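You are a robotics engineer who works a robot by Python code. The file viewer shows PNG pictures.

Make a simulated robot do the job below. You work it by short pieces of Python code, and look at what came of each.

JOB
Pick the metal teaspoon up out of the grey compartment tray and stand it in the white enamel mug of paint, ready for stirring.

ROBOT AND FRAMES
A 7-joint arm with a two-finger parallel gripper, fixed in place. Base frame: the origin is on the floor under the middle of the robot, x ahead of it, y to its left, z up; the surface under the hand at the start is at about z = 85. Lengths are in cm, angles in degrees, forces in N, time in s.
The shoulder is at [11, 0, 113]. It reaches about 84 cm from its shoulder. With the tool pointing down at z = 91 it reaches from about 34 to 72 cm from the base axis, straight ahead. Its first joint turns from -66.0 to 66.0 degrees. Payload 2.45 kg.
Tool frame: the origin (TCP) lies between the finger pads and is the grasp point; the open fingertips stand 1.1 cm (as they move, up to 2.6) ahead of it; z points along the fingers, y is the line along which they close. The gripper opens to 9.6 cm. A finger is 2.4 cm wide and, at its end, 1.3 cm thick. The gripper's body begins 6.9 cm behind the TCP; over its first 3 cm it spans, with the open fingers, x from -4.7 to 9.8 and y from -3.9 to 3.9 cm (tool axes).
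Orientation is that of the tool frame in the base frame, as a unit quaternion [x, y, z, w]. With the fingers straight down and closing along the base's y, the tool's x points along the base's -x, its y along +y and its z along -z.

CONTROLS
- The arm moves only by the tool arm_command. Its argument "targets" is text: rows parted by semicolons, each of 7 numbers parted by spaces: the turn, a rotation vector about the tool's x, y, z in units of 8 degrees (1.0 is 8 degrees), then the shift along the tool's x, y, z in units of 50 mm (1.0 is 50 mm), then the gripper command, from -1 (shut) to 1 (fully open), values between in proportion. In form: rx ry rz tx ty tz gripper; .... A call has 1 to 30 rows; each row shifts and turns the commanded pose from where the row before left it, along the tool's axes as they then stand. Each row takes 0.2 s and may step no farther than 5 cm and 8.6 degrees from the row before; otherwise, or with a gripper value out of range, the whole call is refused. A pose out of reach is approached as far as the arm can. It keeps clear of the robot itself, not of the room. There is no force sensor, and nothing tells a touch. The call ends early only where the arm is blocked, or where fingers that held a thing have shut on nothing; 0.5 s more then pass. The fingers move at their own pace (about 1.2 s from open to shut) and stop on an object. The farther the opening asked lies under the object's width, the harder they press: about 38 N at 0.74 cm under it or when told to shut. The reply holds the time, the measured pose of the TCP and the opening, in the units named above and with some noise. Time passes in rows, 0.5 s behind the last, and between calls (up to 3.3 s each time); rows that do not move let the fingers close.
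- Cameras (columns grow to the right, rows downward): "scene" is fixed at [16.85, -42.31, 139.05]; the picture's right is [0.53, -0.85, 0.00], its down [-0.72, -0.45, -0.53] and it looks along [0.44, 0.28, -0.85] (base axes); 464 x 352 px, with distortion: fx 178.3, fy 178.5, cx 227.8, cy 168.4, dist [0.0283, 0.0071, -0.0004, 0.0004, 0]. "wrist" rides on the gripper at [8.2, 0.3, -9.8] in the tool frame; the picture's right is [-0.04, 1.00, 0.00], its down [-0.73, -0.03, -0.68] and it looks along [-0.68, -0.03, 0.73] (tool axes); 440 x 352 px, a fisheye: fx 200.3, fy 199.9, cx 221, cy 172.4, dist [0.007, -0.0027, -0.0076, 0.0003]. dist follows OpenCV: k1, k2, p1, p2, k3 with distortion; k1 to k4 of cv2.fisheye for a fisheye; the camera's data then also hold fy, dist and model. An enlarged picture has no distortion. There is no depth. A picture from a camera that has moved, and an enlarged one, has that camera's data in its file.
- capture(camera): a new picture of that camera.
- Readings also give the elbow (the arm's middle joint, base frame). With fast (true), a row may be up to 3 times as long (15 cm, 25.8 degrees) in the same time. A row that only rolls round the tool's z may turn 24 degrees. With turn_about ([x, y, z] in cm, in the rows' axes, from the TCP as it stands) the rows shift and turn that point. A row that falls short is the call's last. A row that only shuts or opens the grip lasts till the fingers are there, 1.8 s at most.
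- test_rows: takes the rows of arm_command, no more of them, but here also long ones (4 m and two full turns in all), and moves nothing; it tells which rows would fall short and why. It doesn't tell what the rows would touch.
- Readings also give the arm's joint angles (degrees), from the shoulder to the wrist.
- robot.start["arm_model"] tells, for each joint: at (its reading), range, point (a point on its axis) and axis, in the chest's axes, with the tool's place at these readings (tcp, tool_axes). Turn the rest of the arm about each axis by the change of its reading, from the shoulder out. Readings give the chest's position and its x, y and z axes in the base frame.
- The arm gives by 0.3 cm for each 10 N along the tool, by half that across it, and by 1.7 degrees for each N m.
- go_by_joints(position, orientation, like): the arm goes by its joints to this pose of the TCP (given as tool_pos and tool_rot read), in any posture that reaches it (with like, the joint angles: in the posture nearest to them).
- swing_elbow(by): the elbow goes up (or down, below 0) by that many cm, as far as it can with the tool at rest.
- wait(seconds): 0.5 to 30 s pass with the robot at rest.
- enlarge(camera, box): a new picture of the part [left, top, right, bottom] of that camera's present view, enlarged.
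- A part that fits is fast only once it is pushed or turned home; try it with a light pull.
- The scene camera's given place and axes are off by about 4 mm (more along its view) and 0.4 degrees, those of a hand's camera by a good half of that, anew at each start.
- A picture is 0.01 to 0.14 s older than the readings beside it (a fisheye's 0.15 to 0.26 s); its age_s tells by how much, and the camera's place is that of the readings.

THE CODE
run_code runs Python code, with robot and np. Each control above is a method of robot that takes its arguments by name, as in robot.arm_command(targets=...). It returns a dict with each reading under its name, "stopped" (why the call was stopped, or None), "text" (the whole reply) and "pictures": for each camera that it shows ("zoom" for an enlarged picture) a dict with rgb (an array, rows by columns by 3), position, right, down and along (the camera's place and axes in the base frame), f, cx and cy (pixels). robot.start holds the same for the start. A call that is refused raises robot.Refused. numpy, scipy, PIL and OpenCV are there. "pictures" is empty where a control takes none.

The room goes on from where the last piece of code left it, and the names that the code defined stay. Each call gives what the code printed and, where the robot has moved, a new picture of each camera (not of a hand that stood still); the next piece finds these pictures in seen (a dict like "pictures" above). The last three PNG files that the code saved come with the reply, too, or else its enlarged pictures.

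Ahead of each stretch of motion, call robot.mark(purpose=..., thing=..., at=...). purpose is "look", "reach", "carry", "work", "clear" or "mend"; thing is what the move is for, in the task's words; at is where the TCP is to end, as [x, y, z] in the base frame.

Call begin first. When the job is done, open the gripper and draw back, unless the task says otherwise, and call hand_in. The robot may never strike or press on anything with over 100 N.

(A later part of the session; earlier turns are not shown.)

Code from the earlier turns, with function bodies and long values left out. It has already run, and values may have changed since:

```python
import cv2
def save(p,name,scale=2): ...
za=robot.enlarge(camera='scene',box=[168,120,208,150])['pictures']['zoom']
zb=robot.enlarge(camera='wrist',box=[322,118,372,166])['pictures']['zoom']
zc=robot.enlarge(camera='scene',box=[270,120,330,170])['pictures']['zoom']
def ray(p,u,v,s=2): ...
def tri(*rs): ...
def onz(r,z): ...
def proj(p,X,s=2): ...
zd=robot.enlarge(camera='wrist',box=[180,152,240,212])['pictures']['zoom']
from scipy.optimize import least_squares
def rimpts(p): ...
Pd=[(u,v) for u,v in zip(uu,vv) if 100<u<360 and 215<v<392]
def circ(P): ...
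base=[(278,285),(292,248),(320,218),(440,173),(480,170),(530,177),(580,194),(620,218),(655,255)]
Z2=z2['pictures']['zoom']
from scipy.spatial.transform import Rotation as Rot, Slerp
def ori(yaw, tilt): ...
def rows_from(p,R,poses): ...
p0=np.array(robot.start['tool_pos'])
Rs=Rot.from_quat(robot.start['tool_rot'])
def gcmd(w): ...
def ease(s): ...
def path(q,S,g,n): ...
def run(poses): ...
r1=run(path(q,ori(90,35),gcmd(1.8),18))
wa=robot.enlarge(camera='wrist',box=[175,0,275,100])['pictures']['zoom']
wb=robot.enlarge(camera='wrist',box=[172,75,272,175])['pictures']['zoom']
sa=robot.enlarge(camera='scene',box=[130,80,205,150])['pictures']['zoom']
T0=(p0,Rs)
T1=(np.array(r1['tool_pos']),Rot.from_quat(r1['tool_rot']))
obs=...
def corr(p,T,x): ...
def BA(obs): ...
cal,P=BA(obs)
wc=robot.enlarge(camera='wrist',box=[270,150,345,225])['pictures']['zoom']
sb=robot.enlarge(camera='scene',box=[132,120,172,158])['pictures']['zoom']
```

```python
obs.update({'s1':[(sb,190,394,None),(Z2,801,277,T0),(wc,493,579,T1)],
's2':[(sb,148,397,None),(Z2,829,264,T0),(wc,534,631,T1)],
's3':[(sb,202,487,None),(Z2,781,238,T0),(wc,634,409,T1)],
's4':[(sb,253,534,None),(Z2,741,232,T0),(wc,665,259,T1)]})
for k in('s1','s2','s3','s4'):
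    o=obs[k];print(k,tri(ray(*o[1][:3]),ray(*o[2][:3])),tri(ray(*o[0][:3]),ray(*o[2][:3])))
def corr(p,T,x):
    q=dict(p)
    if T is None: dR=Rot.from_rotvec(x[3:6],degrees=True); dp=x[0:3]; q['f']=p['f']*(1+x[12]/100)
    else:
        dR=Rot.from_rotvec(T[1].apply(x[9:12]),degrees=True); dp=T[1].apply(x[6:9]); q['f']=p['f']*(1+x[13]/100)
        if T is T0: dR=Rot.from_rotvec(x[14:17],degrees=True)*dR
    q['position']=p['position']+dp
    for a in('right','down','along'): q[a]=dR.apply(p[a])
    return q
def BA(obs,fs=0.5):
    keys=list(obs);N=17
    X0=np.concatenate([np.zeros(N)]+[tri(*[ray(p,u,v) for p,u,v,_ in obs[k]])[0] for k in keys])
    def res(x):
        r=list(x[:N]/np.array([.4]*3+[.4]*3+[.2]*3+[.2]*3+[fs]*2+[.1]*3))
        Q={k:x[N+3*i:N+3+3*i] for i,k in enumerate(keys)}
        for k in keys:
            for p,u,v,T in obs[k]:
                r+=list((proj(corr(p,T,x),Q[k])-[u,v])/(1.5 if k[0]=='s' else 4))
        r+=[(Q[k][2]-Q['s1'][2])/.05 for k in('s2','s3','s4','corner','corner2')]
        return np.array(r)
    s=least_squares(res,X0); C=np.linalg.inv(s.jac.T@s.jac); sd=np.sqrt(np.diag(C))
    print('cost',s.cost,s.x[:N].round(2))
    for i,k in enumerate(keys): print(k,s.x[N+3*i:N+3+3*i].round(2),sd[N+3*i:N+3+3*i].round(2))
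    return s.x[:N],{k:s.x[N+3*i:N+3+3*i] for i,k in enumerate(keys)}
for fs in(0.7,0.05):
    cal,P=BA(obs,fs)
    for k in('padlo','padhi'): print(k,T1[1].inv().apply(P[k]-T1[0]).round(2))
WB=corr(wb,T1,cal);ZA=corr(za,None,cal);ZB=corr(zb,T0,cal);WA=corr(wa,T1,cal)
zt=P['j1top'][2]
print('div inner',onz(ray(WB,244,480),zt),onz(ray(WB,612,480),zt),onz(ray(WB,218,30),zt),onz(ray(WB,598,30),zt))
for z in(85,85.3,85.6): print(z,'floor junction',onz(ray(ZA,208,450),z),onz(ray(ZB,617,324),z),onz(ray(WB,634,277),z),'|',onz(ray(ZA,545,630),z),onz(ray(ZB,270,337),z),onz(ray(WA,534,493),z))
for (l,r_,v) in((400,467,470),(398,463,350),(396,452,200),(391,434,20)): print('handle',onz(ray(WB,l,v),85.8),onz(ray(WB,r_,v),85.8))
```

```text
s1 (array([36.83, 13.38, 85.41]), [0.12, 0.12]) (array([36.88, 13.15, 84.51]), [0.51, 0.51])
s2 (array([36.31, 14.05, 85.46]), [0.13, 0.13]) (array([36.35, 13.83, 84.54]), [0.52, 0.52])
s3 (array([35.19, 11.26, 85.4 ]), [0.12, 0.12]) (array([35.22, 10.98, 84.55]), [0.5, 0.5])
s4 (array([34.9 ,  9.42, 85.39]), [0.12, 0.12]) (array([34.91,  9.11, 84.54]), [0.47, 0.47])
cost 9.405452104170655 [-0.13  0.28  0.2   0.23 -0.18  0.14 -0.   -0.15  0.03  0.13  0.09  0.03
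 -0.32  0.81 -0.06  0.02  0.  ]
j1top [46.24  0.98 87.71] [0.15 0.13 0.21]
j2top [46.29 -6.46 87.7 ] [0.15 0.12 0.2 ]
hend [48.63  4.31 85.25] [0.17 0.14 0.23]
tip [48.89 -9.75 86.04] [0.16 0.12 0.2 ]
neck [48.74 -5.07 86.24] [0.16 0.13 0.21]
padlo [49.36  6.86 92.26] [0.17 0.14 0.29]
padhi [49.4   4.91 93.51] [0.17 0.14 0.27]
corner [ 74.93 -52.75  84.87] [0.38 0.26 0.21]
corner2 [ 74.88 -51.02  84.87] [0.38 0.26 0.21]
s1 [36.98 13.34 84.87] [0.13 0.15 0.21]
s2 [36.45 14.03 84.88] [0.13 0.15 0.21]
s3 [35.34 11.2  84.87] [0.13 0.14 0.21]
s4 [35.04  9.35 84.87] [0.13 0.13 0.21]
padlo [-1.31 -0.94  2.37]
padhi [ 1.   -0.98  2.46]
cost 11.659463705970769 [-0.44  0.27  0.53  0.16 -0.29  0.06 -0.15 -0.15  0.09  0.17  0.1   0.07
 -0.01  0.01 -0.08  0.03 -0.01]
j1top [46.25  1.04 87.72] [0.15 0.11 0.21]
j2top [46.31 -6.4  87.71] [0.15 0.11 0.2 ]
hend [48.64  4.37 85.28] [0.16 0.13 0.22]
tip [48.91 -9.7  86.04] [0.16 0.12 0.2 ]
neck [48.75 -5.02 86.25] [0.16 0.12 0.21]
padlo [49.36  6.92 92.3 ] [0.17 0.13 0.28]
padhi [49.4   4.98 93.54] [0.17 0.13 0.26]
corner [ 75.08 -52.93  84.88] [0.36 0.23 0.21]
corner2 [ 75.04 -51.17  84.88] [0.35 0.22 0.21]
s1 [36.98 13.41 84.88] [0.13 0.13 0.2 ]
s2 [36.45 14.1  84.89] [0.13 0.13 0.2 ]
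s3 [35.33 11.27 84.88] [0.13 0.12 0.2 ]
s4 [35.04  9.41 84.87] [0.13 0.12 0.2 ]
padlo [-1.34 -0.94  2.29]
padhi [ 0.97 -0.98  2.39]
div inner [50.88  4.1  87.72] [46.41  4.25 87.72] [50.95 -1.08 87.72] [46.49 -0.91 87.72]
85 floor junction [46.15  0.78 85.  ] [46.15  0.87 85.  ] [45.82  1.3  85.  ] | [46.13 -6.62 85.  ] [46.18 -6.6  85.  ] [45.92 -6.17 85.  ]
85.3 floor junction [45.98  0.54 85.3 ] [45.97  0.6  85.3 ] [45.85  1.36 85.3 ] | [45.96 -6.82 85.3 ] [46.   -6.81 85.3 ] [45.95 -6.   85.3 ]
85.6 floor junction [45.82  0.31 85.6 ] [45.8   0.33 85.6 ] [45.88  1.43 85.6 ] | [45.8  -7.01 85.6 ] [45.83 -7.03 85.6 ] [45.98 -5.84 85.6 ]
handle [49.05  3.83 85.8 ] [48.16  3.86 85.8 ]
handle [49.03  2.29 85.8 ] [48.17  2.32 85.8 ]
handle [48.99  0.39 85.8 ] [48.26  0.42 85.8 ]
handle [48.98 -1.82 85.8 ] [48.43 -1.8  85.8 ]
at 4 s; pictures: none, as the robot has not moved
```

```python
def onx(r,x):
    o,d=r; return (o+d*(x-o[0])/d[0]).round(2)
for (u,v,x) in[(165,273,48.61),(220,303,48.6),(280,331,48.6),(350,356,48.62),(420,380,48.67),(490,407,48.7),(530,425,48.73)]: print('centre',onx(ray(ZA,u,v),x))
for (u,v,x) in[(152,290,48.17),(215,327,48.17),(290,354,48.2),(380,380,48.28),(470,408,48.42)]: print('near edge',onx(ray(ZA,u,v),x))
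def tool_on(r,T,ax,val):
    o=T[1].inv().apply(r[0]-T[0]);d=T[1].inv().apply(r[1]); return (o+d*(val-o[ax])/d[ax]).round(2)
for W in(wb,WB):
    print([tool_on(ray(W,u,v),T1,0,x) for u,v,x in((174,560,.9),(692,545,.9),(330,525,1.1),(534,515,1.1),(126,800,.9),(752,785,.9),(255,503,1.0),(605,491,1.0),(350,730,-1.15),(533,722,-1.15))])
sm=robot.enlarge(camera='scene',box=[270,128,325,178])['pictures']['zoom'];save(sm,'a.png')
SM=corr(sm,None,cal);ZD=corr(zd,T0,cal)
vv,uu=np.nonzero(rimpts(sm));Pm=list(zip(uu,vv))
for z in (92,92.5,93,93.5,94): print(z,circ(np.array([onz(ray(ZD,u,v,1),z) for u,v in Pd])),circ(np.array([onz(ray(SM,u,v,1),z) for u,v in Pm])))
print('base',circ(np.array([onz(ray(ZD,u,v),85) for u,v in base])))
```

```text
centre [48.61  3.73 85.5 ]
centre [48.6   2.47 85.47]
centre [48.6   1.08 85.56]
centre [48.62 -0.56 85.86]
centre [48.67 -2.14 86.13]
centre [48.7  -3.69 86.35]
centre [48.73 -4.54 86.37]
near edge [48.17  3.64 85.52]
near edge [48.17  2.24 85.39]
near edge [48.2   0.47 85.7 ]
near edge [48.28 -1.59 86.18]
near edge [48.42 -3.52 86.48]
[array([ 0.9 , -2.08,  1.88]), array([0.9 , 2.32, 1.84]), array([ 1.1 , -0.74,  2.02]), array([1.1 , 0.99, 2.07]), array([ 0.9 , -2.04, -1.27]), array([ 0.9 ,  2.36, -1.3 ]), array([ 1.  , -1.44,  2.61]), array([1.  , 1.64, 2.61]), array([-1.15, -0.74,  2.08]), array([-1.15,  1.  ,  2.11])]
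[array([ 0.9 , -2.23,  1.77]), array([0.9 , 2.09, 1.74]), array([ 1.1 , -0.91,  1.91]), array([1.1 , 0.79, 1.96]), array([ 0.9 , -2.18, -1.33]), array([ 0.9 ,  2.14, -1.35]), array([ 1.  , -1.6 ,  2.48]), array([1.  , 1.43, 2.49]), array([-1.15, -0.91,  2.02]), array([-1.15,  0.8 ,  2.06])]
92 (array([ 61.86, -41.56]), np.float64(4.43), np.float64(0.079)) (array([ 61.74, -41.35]), np.float64(4.39), np.float64(0.057))
92.5 (array([ 61.28, -41.5 ]), np.float64(4.36), np.float64(0.078)) (array([ 61.26, -41.36]), np.float64(4.35), np.float64(0.056))
93 (array([ 60.71, -41.43]), np.float64(4.3), np.float64(0.077)) (array([ 60.78, -41.37]), np.float64(4.3), np.float64(0.056))
93.5 (array([ 60.13, -41.37]), np.float64(4.24), np.float64(0.075)) (array([ 60.31, -41.37]), np.float64(4.25), np.float64(0.055))
94 (array([ 59.56, -41.3 ]), np.float64(4.18), np.float64(0.074)) (array([ 59.83, -41.38]), np.float64(4.21), np.float64(0.055))
base (array([ 60.94, -41.49]), np.float64(4.07), np.float64(0.02))
at 4 s; pictures: a.png
```

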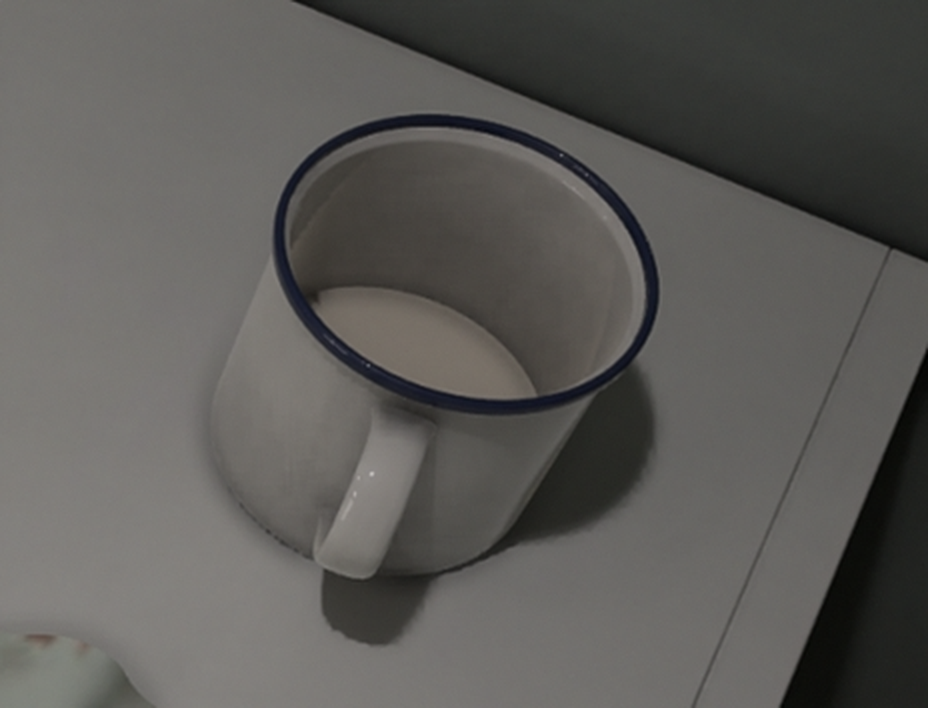

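```python
q=[48.6,3.9,91.0]
robot.mark(purpose='reach',thing='metal teaspoon',at=q)
r2=run(path(q,ori(90,35),gcmd(1.38),5))
T2=(np.array(r2['tool_pos']),Rot.from_quat(r2['tool_rot']))
w2=robot.enlarge(camera='wrist',box=[172,75,272,175])['pictures']['zoom'];save(w2,'a.png')
s2=robot.enlarge(camera='scene',box=[150,102,202,150])['pictures']['zoom'];save(s2,'b.png')
w2c=robot.enlarge(camera='wrist',box=[285,175,360,250])['pictures']['zoom'];save(w2c,'c.png')
```

```text
time_s: 5.3
tool_pos: [48.67, 4.02, 90.88]
tool_rot: [0.675, -0.674, 0.211, 0.214]
opening: 1.36
joint angles: [-15.0, 45.7, 10.9, 107.3, -49.5, 56.4, -27.5]
elbow: [34.77, 6.86, 133.44]
joints allow a turn about the tool's z of: [250.0, -160.0]
chest position: [10.82, 0.06, 112.96]
chest axes: [[1.0, 0.0, 0.0], [0.0, 1.0, 0.0], [0.0, 0.0, 1.0]]
cmd [48.6  3.9 91. ] rot err [-0.21 -0.03 -0.15]
at 5 s; pictures: scene, wrist, a.png, b.png, c.png
```

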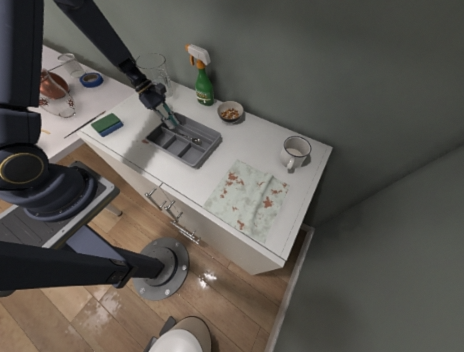

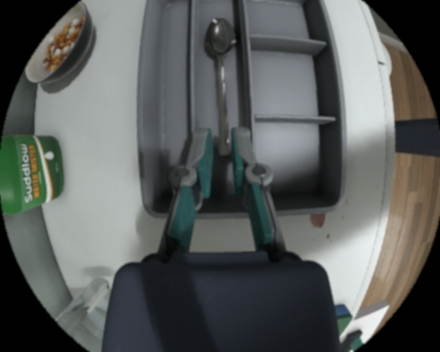

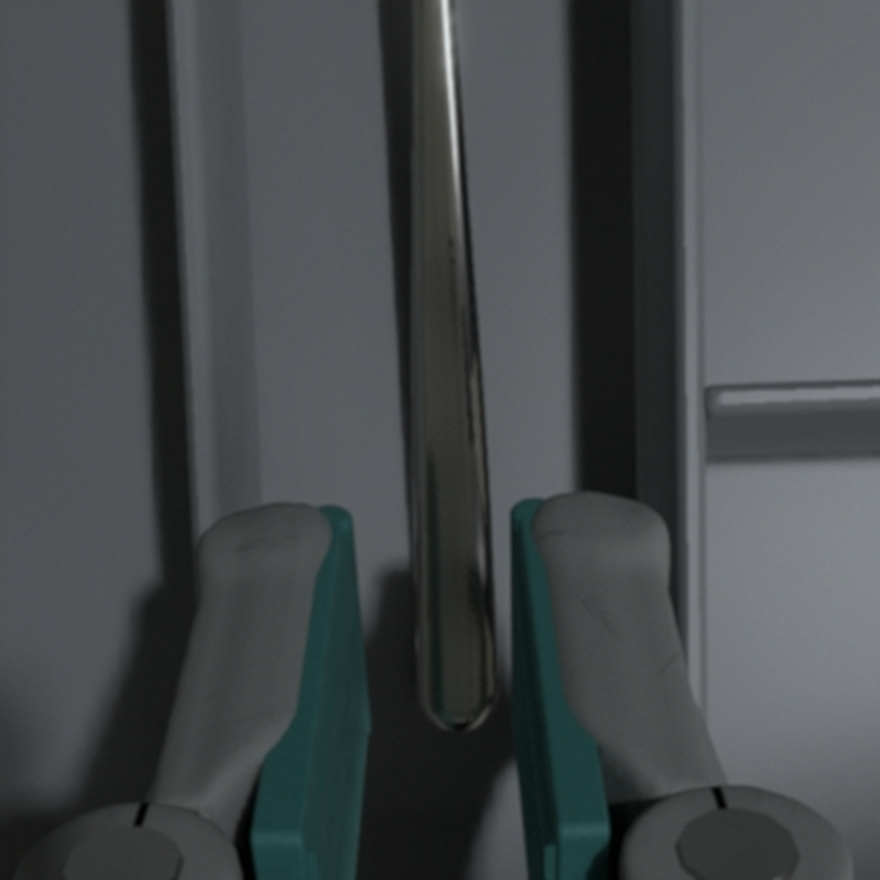

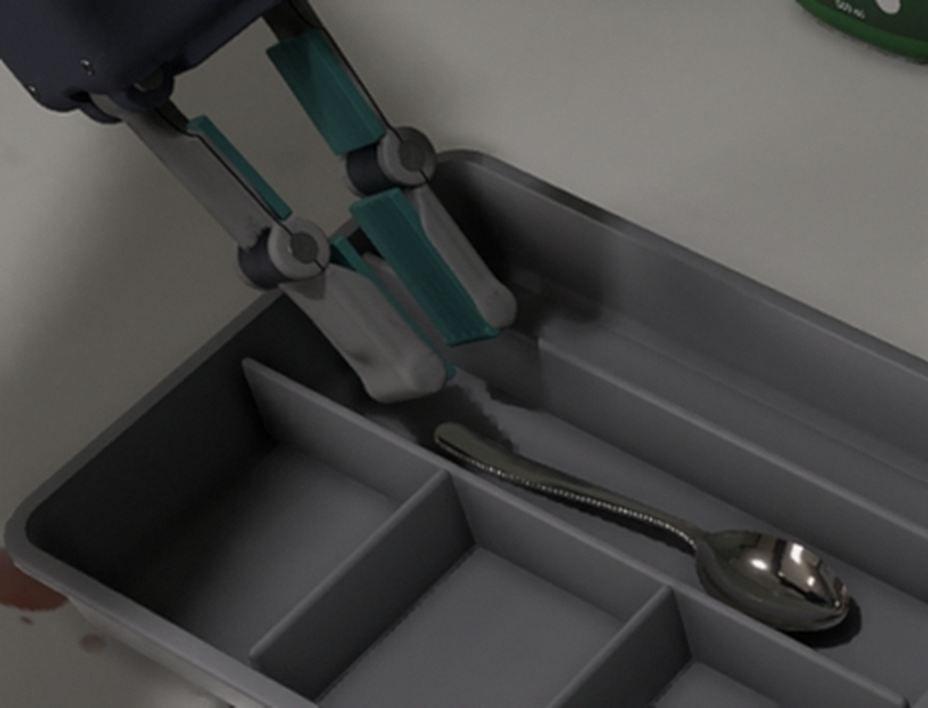

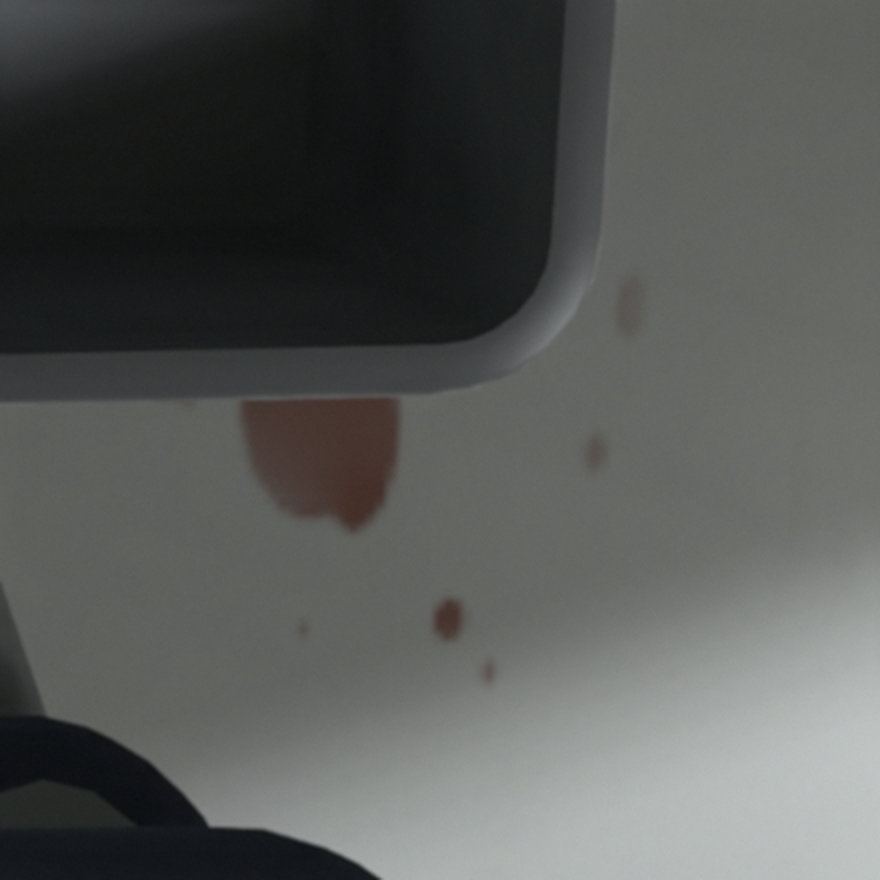

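```python
obs['s1'].append((w2c,448,619,T2));obs['s2'].append((w2c,488,671,T2));obs['s3'].append((w2c,596,453,T2));obs['s4'].append((w2c,631,307,T2))
obs['hend'].append((w2,458,728,T2));obs['j1top'].append((w2,694,399,T2))
obs['padlo2']=[(s2,448,345,None),(w2,371,730,T2)];obs['padhi2']=[(s2,498,334,None),(w2,348,510,T2)]
cal,P=BA(obs,0.5)
for k in('padlo2','padhi2'): print(k,T2[1].inv().apply(P[k]-T2[0]).round(2))
W2=corr(w2,T2,cal);zt=P['j1top'][2]
print('div inner',onz(ray(W2,217,480),zt),onz(ray(W2,683,480),zt))
print('fingers',[(T2[0]+T2[1].apply(tool_on(ray(W2,u,v),T2,0,x))).round(2) for u,v,x in((196,560,.9),(670,545,.9),(371,730,-1.15),(511,725,-1.15))])
for (l,r_,v) in((418,496,660),(414,488,450),(414,480,330)): print('handle',onz(ray(W2,l,v),85.5),onz(ray(W2,r_,v),85.5))
```

```text
cost 101.230616728587 [ 0.15 -0.95  0.82  0.38  0.15  0.09 -0.56 -1.27 -0.46 -0.08  0.66  0.27
 -0.97  0.22 -0.15  0.05  0.18]
j1top [47.09  1.14 86.91] [0.13 0.12 0.19]
j2top [47.12 -6.56 86.95] [0.13 0.12 0.19]
hend [49.6   4.59 84.34] [0.14 0.12 0.21]
tip [ 49.78 -10.    85.29] [0.14 0.12 0.19]
neck [49.66 -5.11 85.41] [0.14 0.13 0.2 ]
padlo [50.54  7.47 91.37] [0.14 0.13 0.28]
padhi [50.58  5.4  92.7 ] [0.14 0.13 0.26]
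corner [ 76.38 -54.32  83.85] [0.32 0.22 0.19]
corner2 [ 76.34 -52.53  83.85] [0.32 0.22 0.19]
s1 [37.55 14.22 83.85] [0.13 0.12 0.18]
s2 [36.99 14.96 83.83] [0.13 0.12 0.19]
s3 [35.81 11.98 83.88] [0.12 0.12 0.18]
s4 [35.49 10.04 83.9 ] [0.12 0.11 0.18]
padlo2 [50.48  4.3  87.  ] [0.14 0.13 0.25]
padhi2 [50.54  2.16 88.42] [0.14 0.13 0.24]
padlo2 [-2.45 -1.83  3.01]
padhi2 [ 0.12 -1.88  3.08]
div inner [51.97  1.67 86.91] [47.16  1.86 86.91]
fingers [array([51.63,  2.73, 90.59]), array([47.78,  2.76, 90.65]), array([50.34,  4.22, 89.15]), array([49.06,  4.22, 89.15])]
handle [49.99  3.6  85.5 ] [49.11  3.63 85.5 ]
handle [49.95  1.27 85.5 ] [49.13  1.3  85.5 ]
handle [ 4.99e+01 -3.00e-02  8.55e+01] [49.17  0.   85.5 ]
at 5 s; pictures: none, as the robot has not moved
```

```python
for p,T in((zb,T0),(Z2,T0),(zd,T0),(wa,T1),(wb,T1),(wc,T1),(w2,T2),(w2c,T2)): print(p['position'],T[1].inv().apply(p['position']-T[0]).round(2),T[1].inv().apply(p['along']).round(4),p['f'],p['cx'],p['cy'])
Ts=[T0,T1,T2]
def corr(p,T,x):
    q=dict(p)
    if T is None: dR=Rot.from_rotvec(x[3:6],degrees=True); dp=x[0:3]; q['f']=p['f']*(1+x[12]/100)
    else:
        dR=Rot.from_rotvec(T[1].apply(x[9:12]),degrees=True); dp=T[1].apply(x[6:9]); q['f']=p['f']*(1+x[13]/100)
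        for i,t in enumerate(Ts):
            if t is T and len(x)>=20+6*i: dR=Rot.from_rotvec(x[14+6*i:17+6*i],degrees=True)*dR; dp=dp+x[17+6*i:20+6*i]
    q['position']=p['position']+dp
    for a in('right','down','along'): q[a]=dR.apply(p[a])
    return q
def BA(obs,fs=0.5,show=True):
    keys=list(obs);N=14+6*len(Ts)
    X0=np.concatenate([np.zeros(N)]+[tri(*[ray(p,u,v) for p,u,v,_ in obs[k]])[0] for k in keys])
    def res(x):
        r=list(x[:N]/np.array([.4]*3+[.4]*3+[.2]*3+[.2]*3+[fs]*2+[.1]*6*len(Ts)))
        Q={k:x[N+3*i:N+3+3*i] for i,k in enumerate(keys)}
        for k in keys:
            for p,u,v,T in obs[k]:
                r+=list((proj(corr(p,T,x[:N]),Q[k])-[u,v])/(1.5 if k[0]=='s' else 4))
        r+=[(Q[k][2]-Q['s1'][2])/.05 for k in('s2','s3','s4','corner','corner2')]
        return np.array(r)
    s=least_squares(res,X0); C=np.linalg.inv(s.jac.T@s.jac); sd=np.sqrt(np.diag(C))
    print('cost',s.cost,s.x[:N].round(2))
    for i,k in enumerate(keys): print(k,s.x[N+3*i:N+3+3*i].round(2),sd[N+3*i:N+3+3*i].round(2),[(proj(corr(p,T,s.x[:N]),s.x[N+3*i:N+3+3*i])-[u,v]).round(0).tolist() for p,u,v,T in obs[k]])
    return s.x[:N],{k:s.x[N+3*i:N+3+3*i] for i,k in enumerate(keys)}
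cal,P=BA(obs,0.5)
for k in('padlo2','padhi2'): print(k,T2[1].inv().apply(P[k]-T2[0]).round(2))
W2=corr(w2,T2,cal);zt=P['j1top'][2]
print('div inner',onz(ray(W2,217,480),zt),onz(ray(W2,683,480),zt))
print('fingers',[(T2[0]+T2[1].apply(tool_on(ray(W2,u,v),T2,0,x))).round(2) for u,v,x in((196,560,.9),(670,545,.9),(371,730,-1.15),(511,725,-1.15))])
for (l,r_,v) in((418,496,660),(414,488,450),(414,480,330)): print('handle',onz(ray(W2,l,v),85.5),onz(ray(W2,r_,v),85.5))
```

```text
[ 21.37 -36.88 127.14] [ 8.34  0.55 -9.85] [-0.6794 -0.0266  0.7333] 1053.2 -580.6 422.3
[ 21.37 -36.88 127.14] [ 8.34  0.55 -9.85] [-0.6794 -0.0266  0.7333] 459.7 -191.3 353.3
[ 21.37 -36.88 127.14] [ 8.34  0.55 -9.85] [-0.6794 -0.0266  0.7333] 1431.9 301.7 148.7
[ 48.07   6.09 107.63] [ 8.13  0.42 -9.79] [-0.6789 -0.0282  0.7338] 528.3 204.1 639.8
[ 48.07   6.09 107.63] [ 8.13  0.42 -9.79] [-0.6789 -0.0282  0.7338] 792.7 215.1 429.4
[ 48.07   6.09 107.63] [ 8.13  0.42 -9.79] [-0.6789 -0.0282  0.7338] 914.3 -228.5 137.1
[ 48.2    2.88 103.65] [ 8.25  0.53 -9.81] [-0.679  -0.0274  0.7336] 792.7 215.1 429.4
[ 48.2    2.88 103.65] [ 8.25  0.53 -9.81] [-0.679  -0.0274  0.7336] 789.9 -261.5 18.4
cost 26.925660800882078 [-0.21  0.22  0.24  0.15 -0.18  0.11 -0.02 -0.23  0.02  0.16  0.11  0.04
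 -0.26  0.68 -0.07  0.04  0.01  0.01 -0.05 -0.07 -0.06 -0.02 -0.18 -0.06
 -0.11 -0.05  0.07  0.03  0.15  0.06  0.14  0.11]
j1top [46.22  0.81 87.65] [0.17 0.14 0.23] [[-0.0, -2.0], [-4.0, -0.0], [4.0, -4.0], [-2.0, 5.0]]
j2top [46.27 -6.59 87.64] [0.17 0.14 0.22] [[1.0, -2.0], [-2.0, 2.0], [5.0, 2.0]]
hend [48.61  4.12 85.2 ] [0.18 0.15 0.25] [[2.0, 1.0], [-2.0, 2.0], [4.0, -5.0], [-1.0, 7.0]]
tip [48.87 -9.89 85.99] [0.18 0.14 0.23] [[1.0, -4.0], [1.0, -9.0], [-3.0, -1.0]]
neck [48.72 -5.21 86.17] [0.18 0.14 0.23] [[1.0, -0.0], [0.0, 1.0], [2.0, 1.0]]
padlo [49.4   6.75 92.15] [0.19 0.16 0.3 ] [[-2.0, 1.0], [-0.0, -0.0]]
padhi [49.44  4.79 93.41] [0.19 0.16 0.28] [[-1.0, 1.0], [-0.0, -0.0]]
corner [ 75.06 -52.96  84.71] [0.41 0.29 0.24] [[1.0, 1.0], [0.0, 2.0]]
corner2 [ 75.01 -51.21  84.71] [0.4  0.28 0.24] [[1.0, 1.0], [1.0, 1.0]]
s1 [36.99 13.3  84.71] [0.16 0.17 0.23] [[0.0, -0.0], [1.0, 0.0], [-1.0, -0.0], [1.0, -0.0]]
s2 [36.45 14.   84.71] [0.16 0.17 0.23] [[-0.0, -0.0], [-0.0, -1.0], [-1.0, 0.0], [1.0, -0.0]]
s3 [35.33 11.15 84.72] [0.15 0.16 0.23] [[-0.0, 0.0], [0.0, 0.0], [-0.0, -0.0], [-0.0, 0.0]]
s4 [35.03  9.29 84.72] [0.15 0.16 0.23] [[1.0, 0.0], [0.0, 0.0], [0.0, 1.0], [-0.0, -0.0]]
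padlo2 [49.47  3.89 87.74] [0.19 0.15 0.28] [[-6.0, 2.0], [-2.0, -1.0]]
padhi2 [49.54  1.83 89.1 ] [0.19 0.15 0.26] [[-8.0, 4.0], [-3.0, -2.0]]
padlo2 [-1.69 -0.81  2.65]
padhi2 [ 0.78 -0.87  2.71]
div inner [50.9   1.4  87.65] [46.31  1.54 87.65]
fingers [array([50.76,  2.3 , 89.98]), array([46.74,  2.29, 89.98]), array([49.4 ,  3.85, 88.63]), array([48.07,  3.84, 88.62])]
handle [49.02  3.24 85.5 ] [48.14  3.27 85.5 ]
handle [49.    0.92 85.5 ] [48.18  0.94 85.5 ]
handle [48.96 -0.37 85.5 ] [48.24 -0.35 85.5 ]
at 5 s; pictures: none, as the robot has not moved
```

```python
w2n=robot.enlarge(camera='wrist',box=[172,75,272,175])['pictures']['zoom'];save(w2n,'a.png')
s2n=robot.enlarge(camera='scene',box=[150,102,202,150])['pictures']['zoom'];save(s2n,'b.png')
w2cn=robot.enlarge(camera='wrist',box=[285,175,360,250])['pictures']['zoom'];save(w2cn,'c.png')
g=lambda p:cv2.cvtColor(p['rgb'],cv2.COLOR_RGB2GRAY).astype(np.float32)
print(w2n['position'],cv2.phaseCorrelate(g(w2c)[100:350,80:400],g(w2cn)[100:350,80:400]))
print(robot.capture(camera='wrist')['text'])
```

```text
[ 48.2    2.88 103.65] ((-0.007064478367425409, 0.0056313459829056), 0.9938298225402832)
taken
at 5 s; pictures: a.png, b.png, c.png
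```

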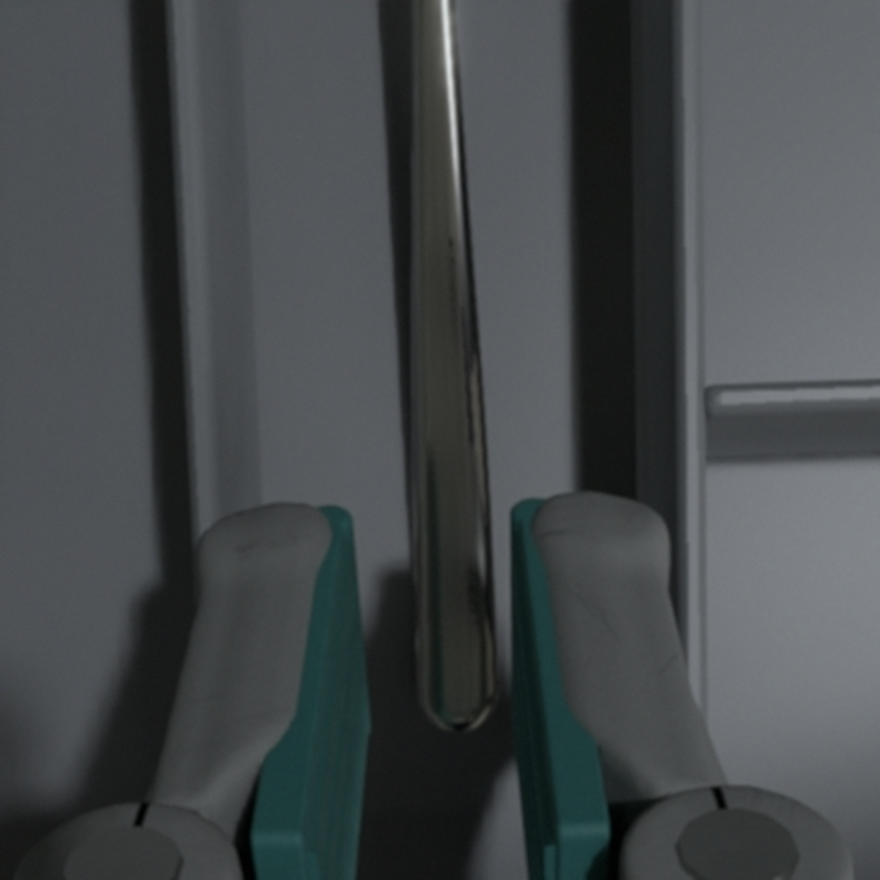

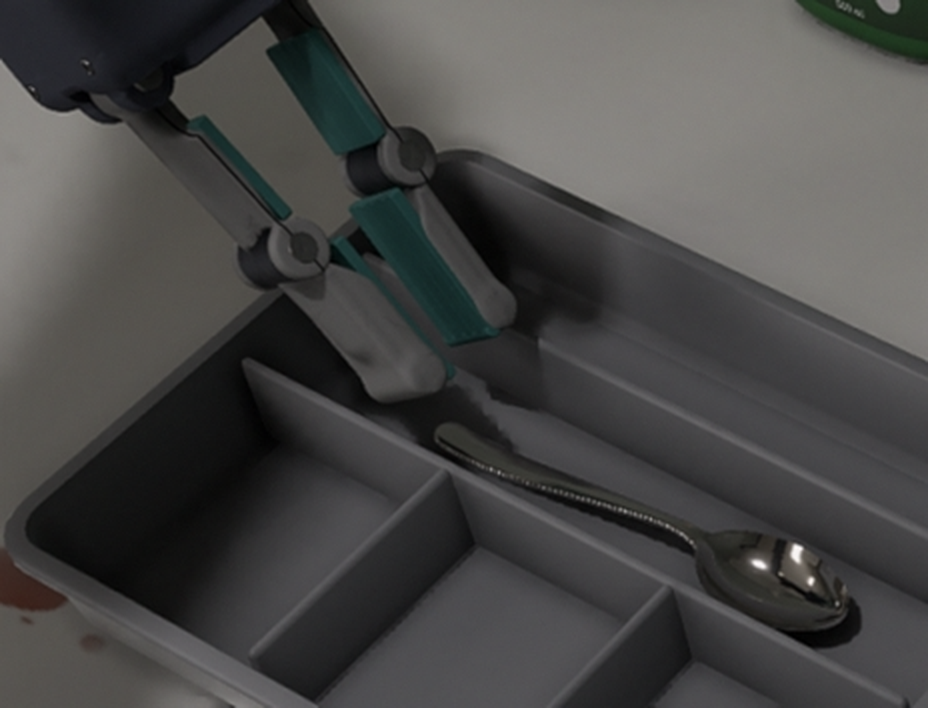

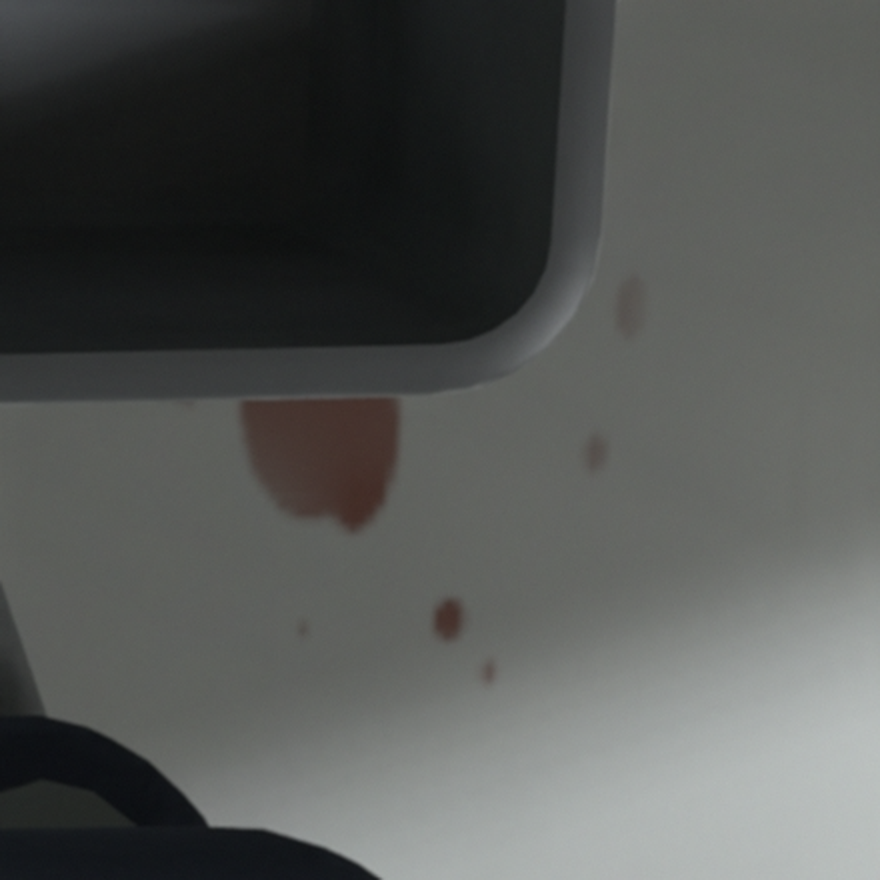

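```python
q=[48.49,1.75,87.95]
robot.mark(purpose='reach',thing='metal teaspoon',at=q)
r3=run(path(q,ori(90,35),gcmd(1.38),5))
T3=(np.array(r3['tool_pos']),Rot.from_quat(r3['tool_rot']))
w3=robot.enlarge(camera='wrist',box=[177,110,267,200])['pictures']['zoom'];save(w3,'a.png')
s3=robot.enlarge(camera='scene',box=[160,112,202,150])['pictures']['zoom'];save(s3,'b.png')
print(w3['position'])
```

```text
time_s: 6.6
tool_pos: [48.55, 2.04, 88.17]
tool_rot: [0.676, -0.673, 0.212, 0.211]
opening: 1.31
joint angles: [-14.1, 48.9, 8.4, 108.4, -52.9, 51.7, -25.3]
elbow: [36.04, 7.13, 132.15]
joints allow a turn about the tool's z of: [270.0, -160.0]
chest position: [10.81, 0.06, 112.96]
chest axes: [[1.0, 0.0, 0.0001], [0.0, 1.0, 0.0], [-0.0001, 0.0, 1.0]]
cmd [48.49  1.75 87.95] rot err [ 0.15 -0.18 -0.21]
[ 48.21   0.84 100.94]
at 7 s; pictures: scene, wrist, a.png, b.png
```

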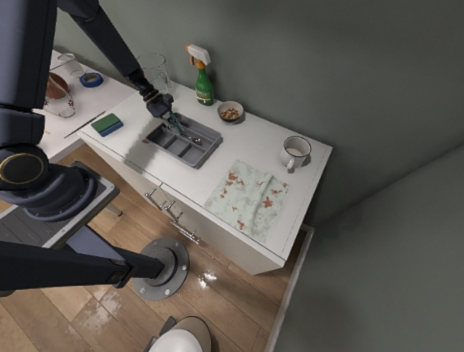

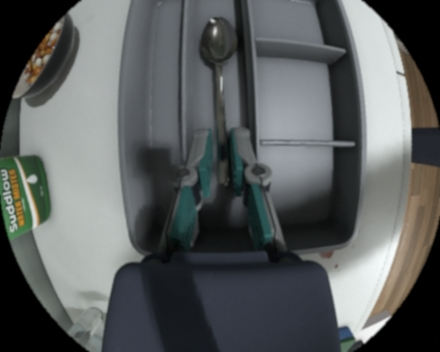

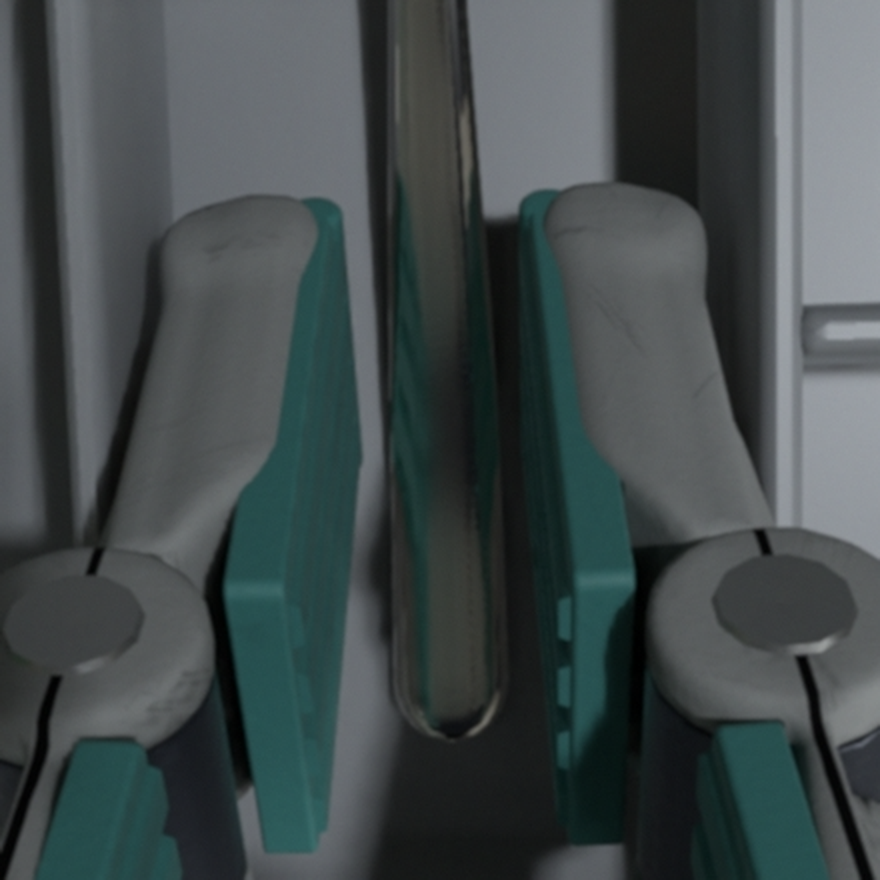

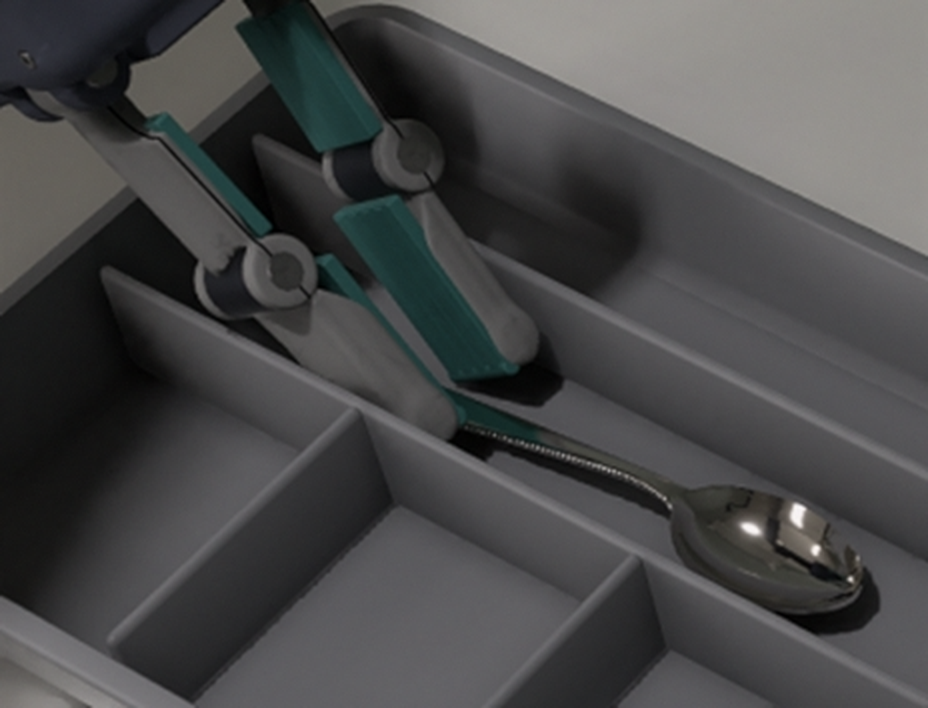

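```python
q=[48.49,1.82,88.05]
robot.mark(purpose='reach',thing='metal teaspoon',at=q)
r4=run([(np.array(q),ori(90,35),-1)]*3)
T4=(np.array(r4['tool_pos']),Rot.from_quat(r4['tool_rot']))
w4=robot.enlarge(camera='wrist',box=[177,110,267,200])['pictures']['zoom'];save(w4,'a.png')
s4=robot.enlarge(camera='scene',box=[160,112,202,150])['pictures']['zoom'];save(s4,'b.png')
w4b=robot.enlarge(camera='wrist',box=[175,0,275,100])['pictures']['zoom'];save(w4b,'c.png')
print(w4['position'])
```

```text
time_s: 7.5
tool_pos: [48.39, 1.81, 88.21]
tool_rot: [-0.674, 0.675, -0.212, -0.211]
opening: 0.86
joint angles: [-14.2, 48.9, 8.3, 108.6, -53.0, 51.5, -24.9]
elbow: [36.04, 7.13, 132.15]
joints allow a turn about the tool's z of: [260.0, -160.0]
chest position: [10.81, 0.06, 112.96]
chest axes: [[1.0, 0.0, 0.0001], [0.0, 1.0, 0.0], [-0.0001, 0.0, 1.0]]
cmd [48.49  1.82 88.05] rot err [ 0.05 -0.18  0.1 ]
[ 48.09   0.7  100.89]
at 8 s; pictures: scene, wrist, a.png, b.png, c.png
```

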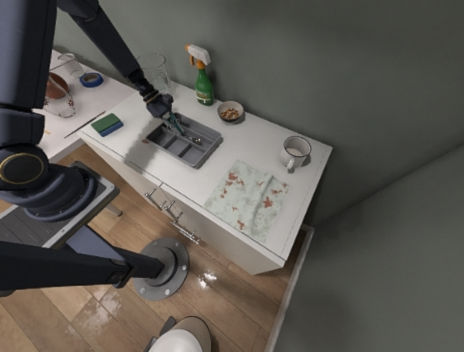

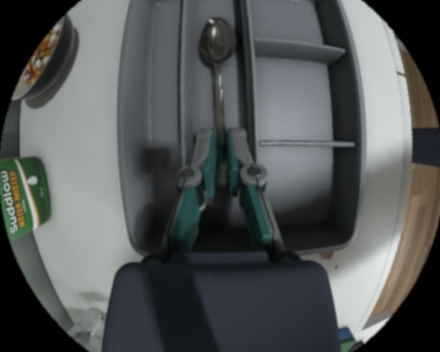

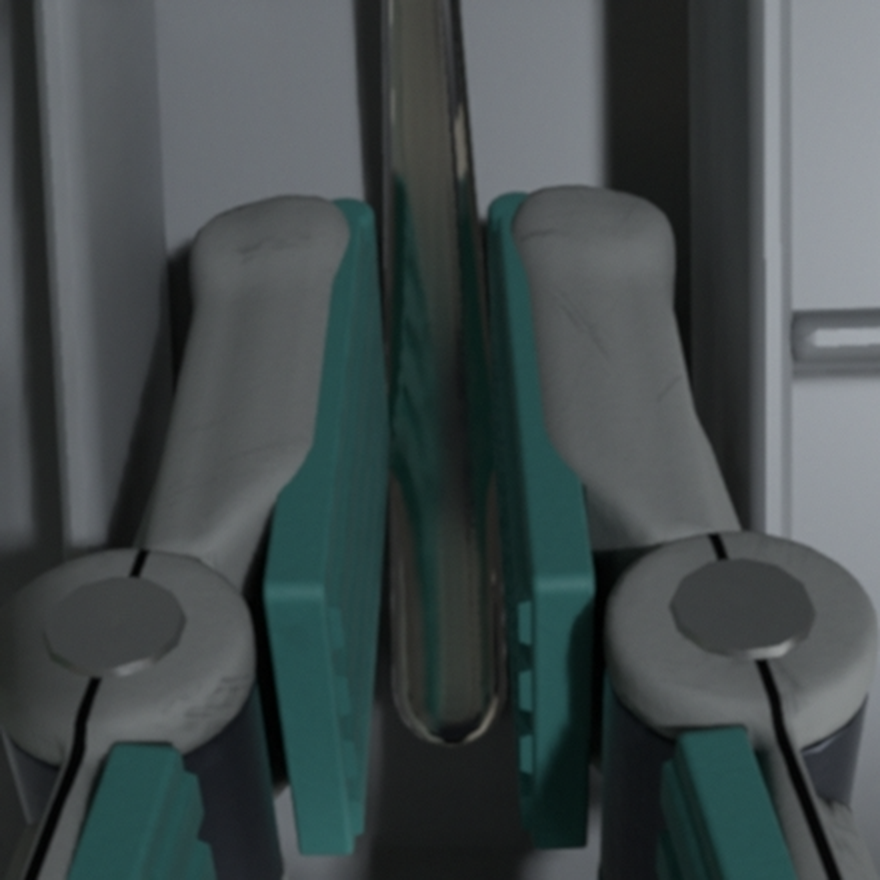

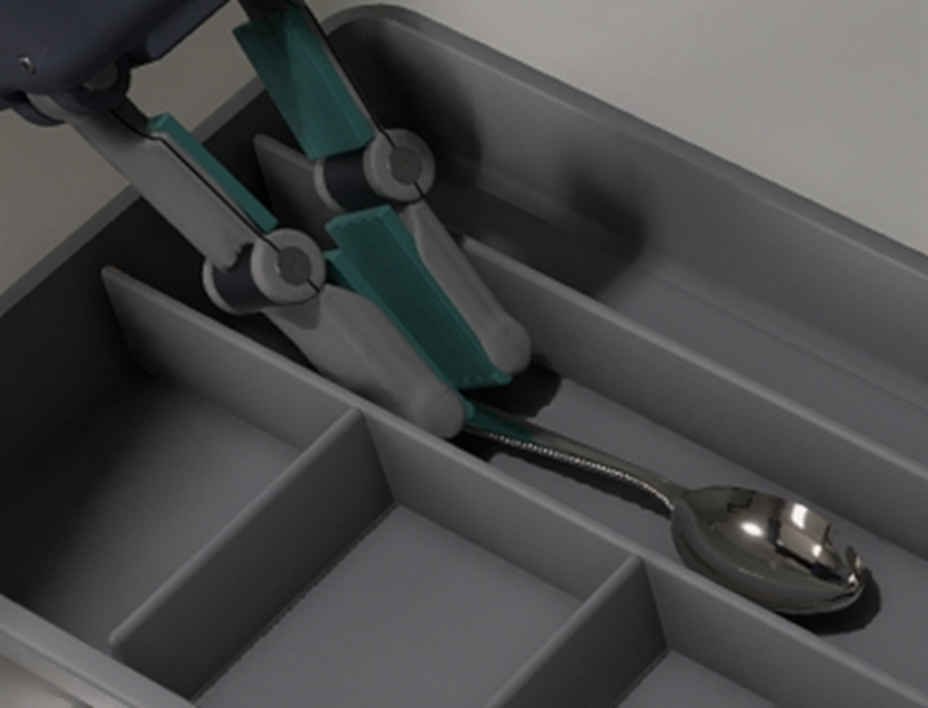

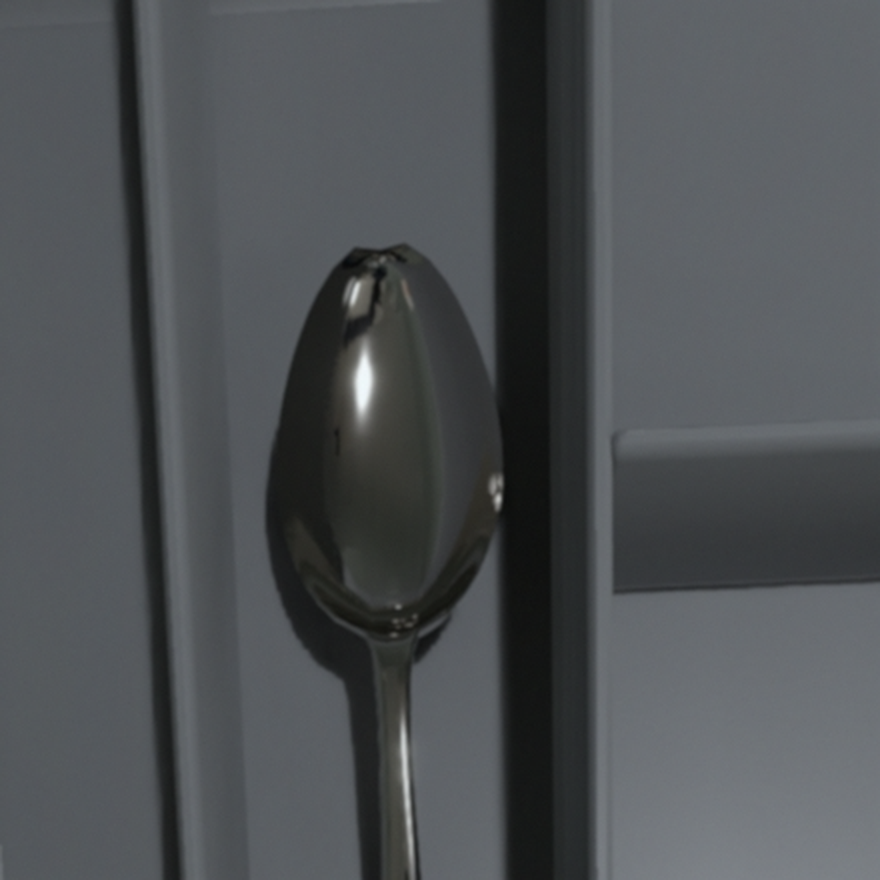

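```python
q=[48.6,1.2,95.5]
robot.mark(purpose='carry',thing='metal teaspoon',at=q)
r5=run(path(q,ori(90,35),-1,6))
T5=(np.array(r5['tool_pos']),Rot.from_quat(r5['tool_rot']))
w5=robot.enlarge(camera='wrist',box=[177,110,267,200])['pictures']['zoom'];save(w5,'a.png')
s5=robot.enlarge(camera='scene',box=[150,92,206,140])['pictures']['zoom'];save(s5,'b.png')
w5b=robot.enlarge(camera='wrist',box=[175,0,275,100])['pictures']['zoom'];save(w5b,'c.png')
print(w5['position'])
```

```text
time_s: 9.1
tool_pos: [48.64, 1.28, 95.38]
tool_rot: [0.675, -0.674, 0.212, 0.211]
opening: 0.86
joint angles: [-11.4, 38.0, 10.8, 110.3, -48.0, 57.7, -33.6]
elbow: [32.55, 4.86, 136.8]
joints allow a turn about the tool's z of: [260.0, -150.0]
chest position: [10.82, 0.06, 112.96]
chest axes: [[1.0, 0.0, 0.0], [0.0, 1.0, 0.0], [0.0, 0.0, 1.0]]
cmd [48.6  1.2 95.5] rot err [ 0.1  -0.18 -0.05]
[ 48.25   0.12 108.09]
at 9 s; pictures: scene, wrist, a.png, b.png, c.png
```

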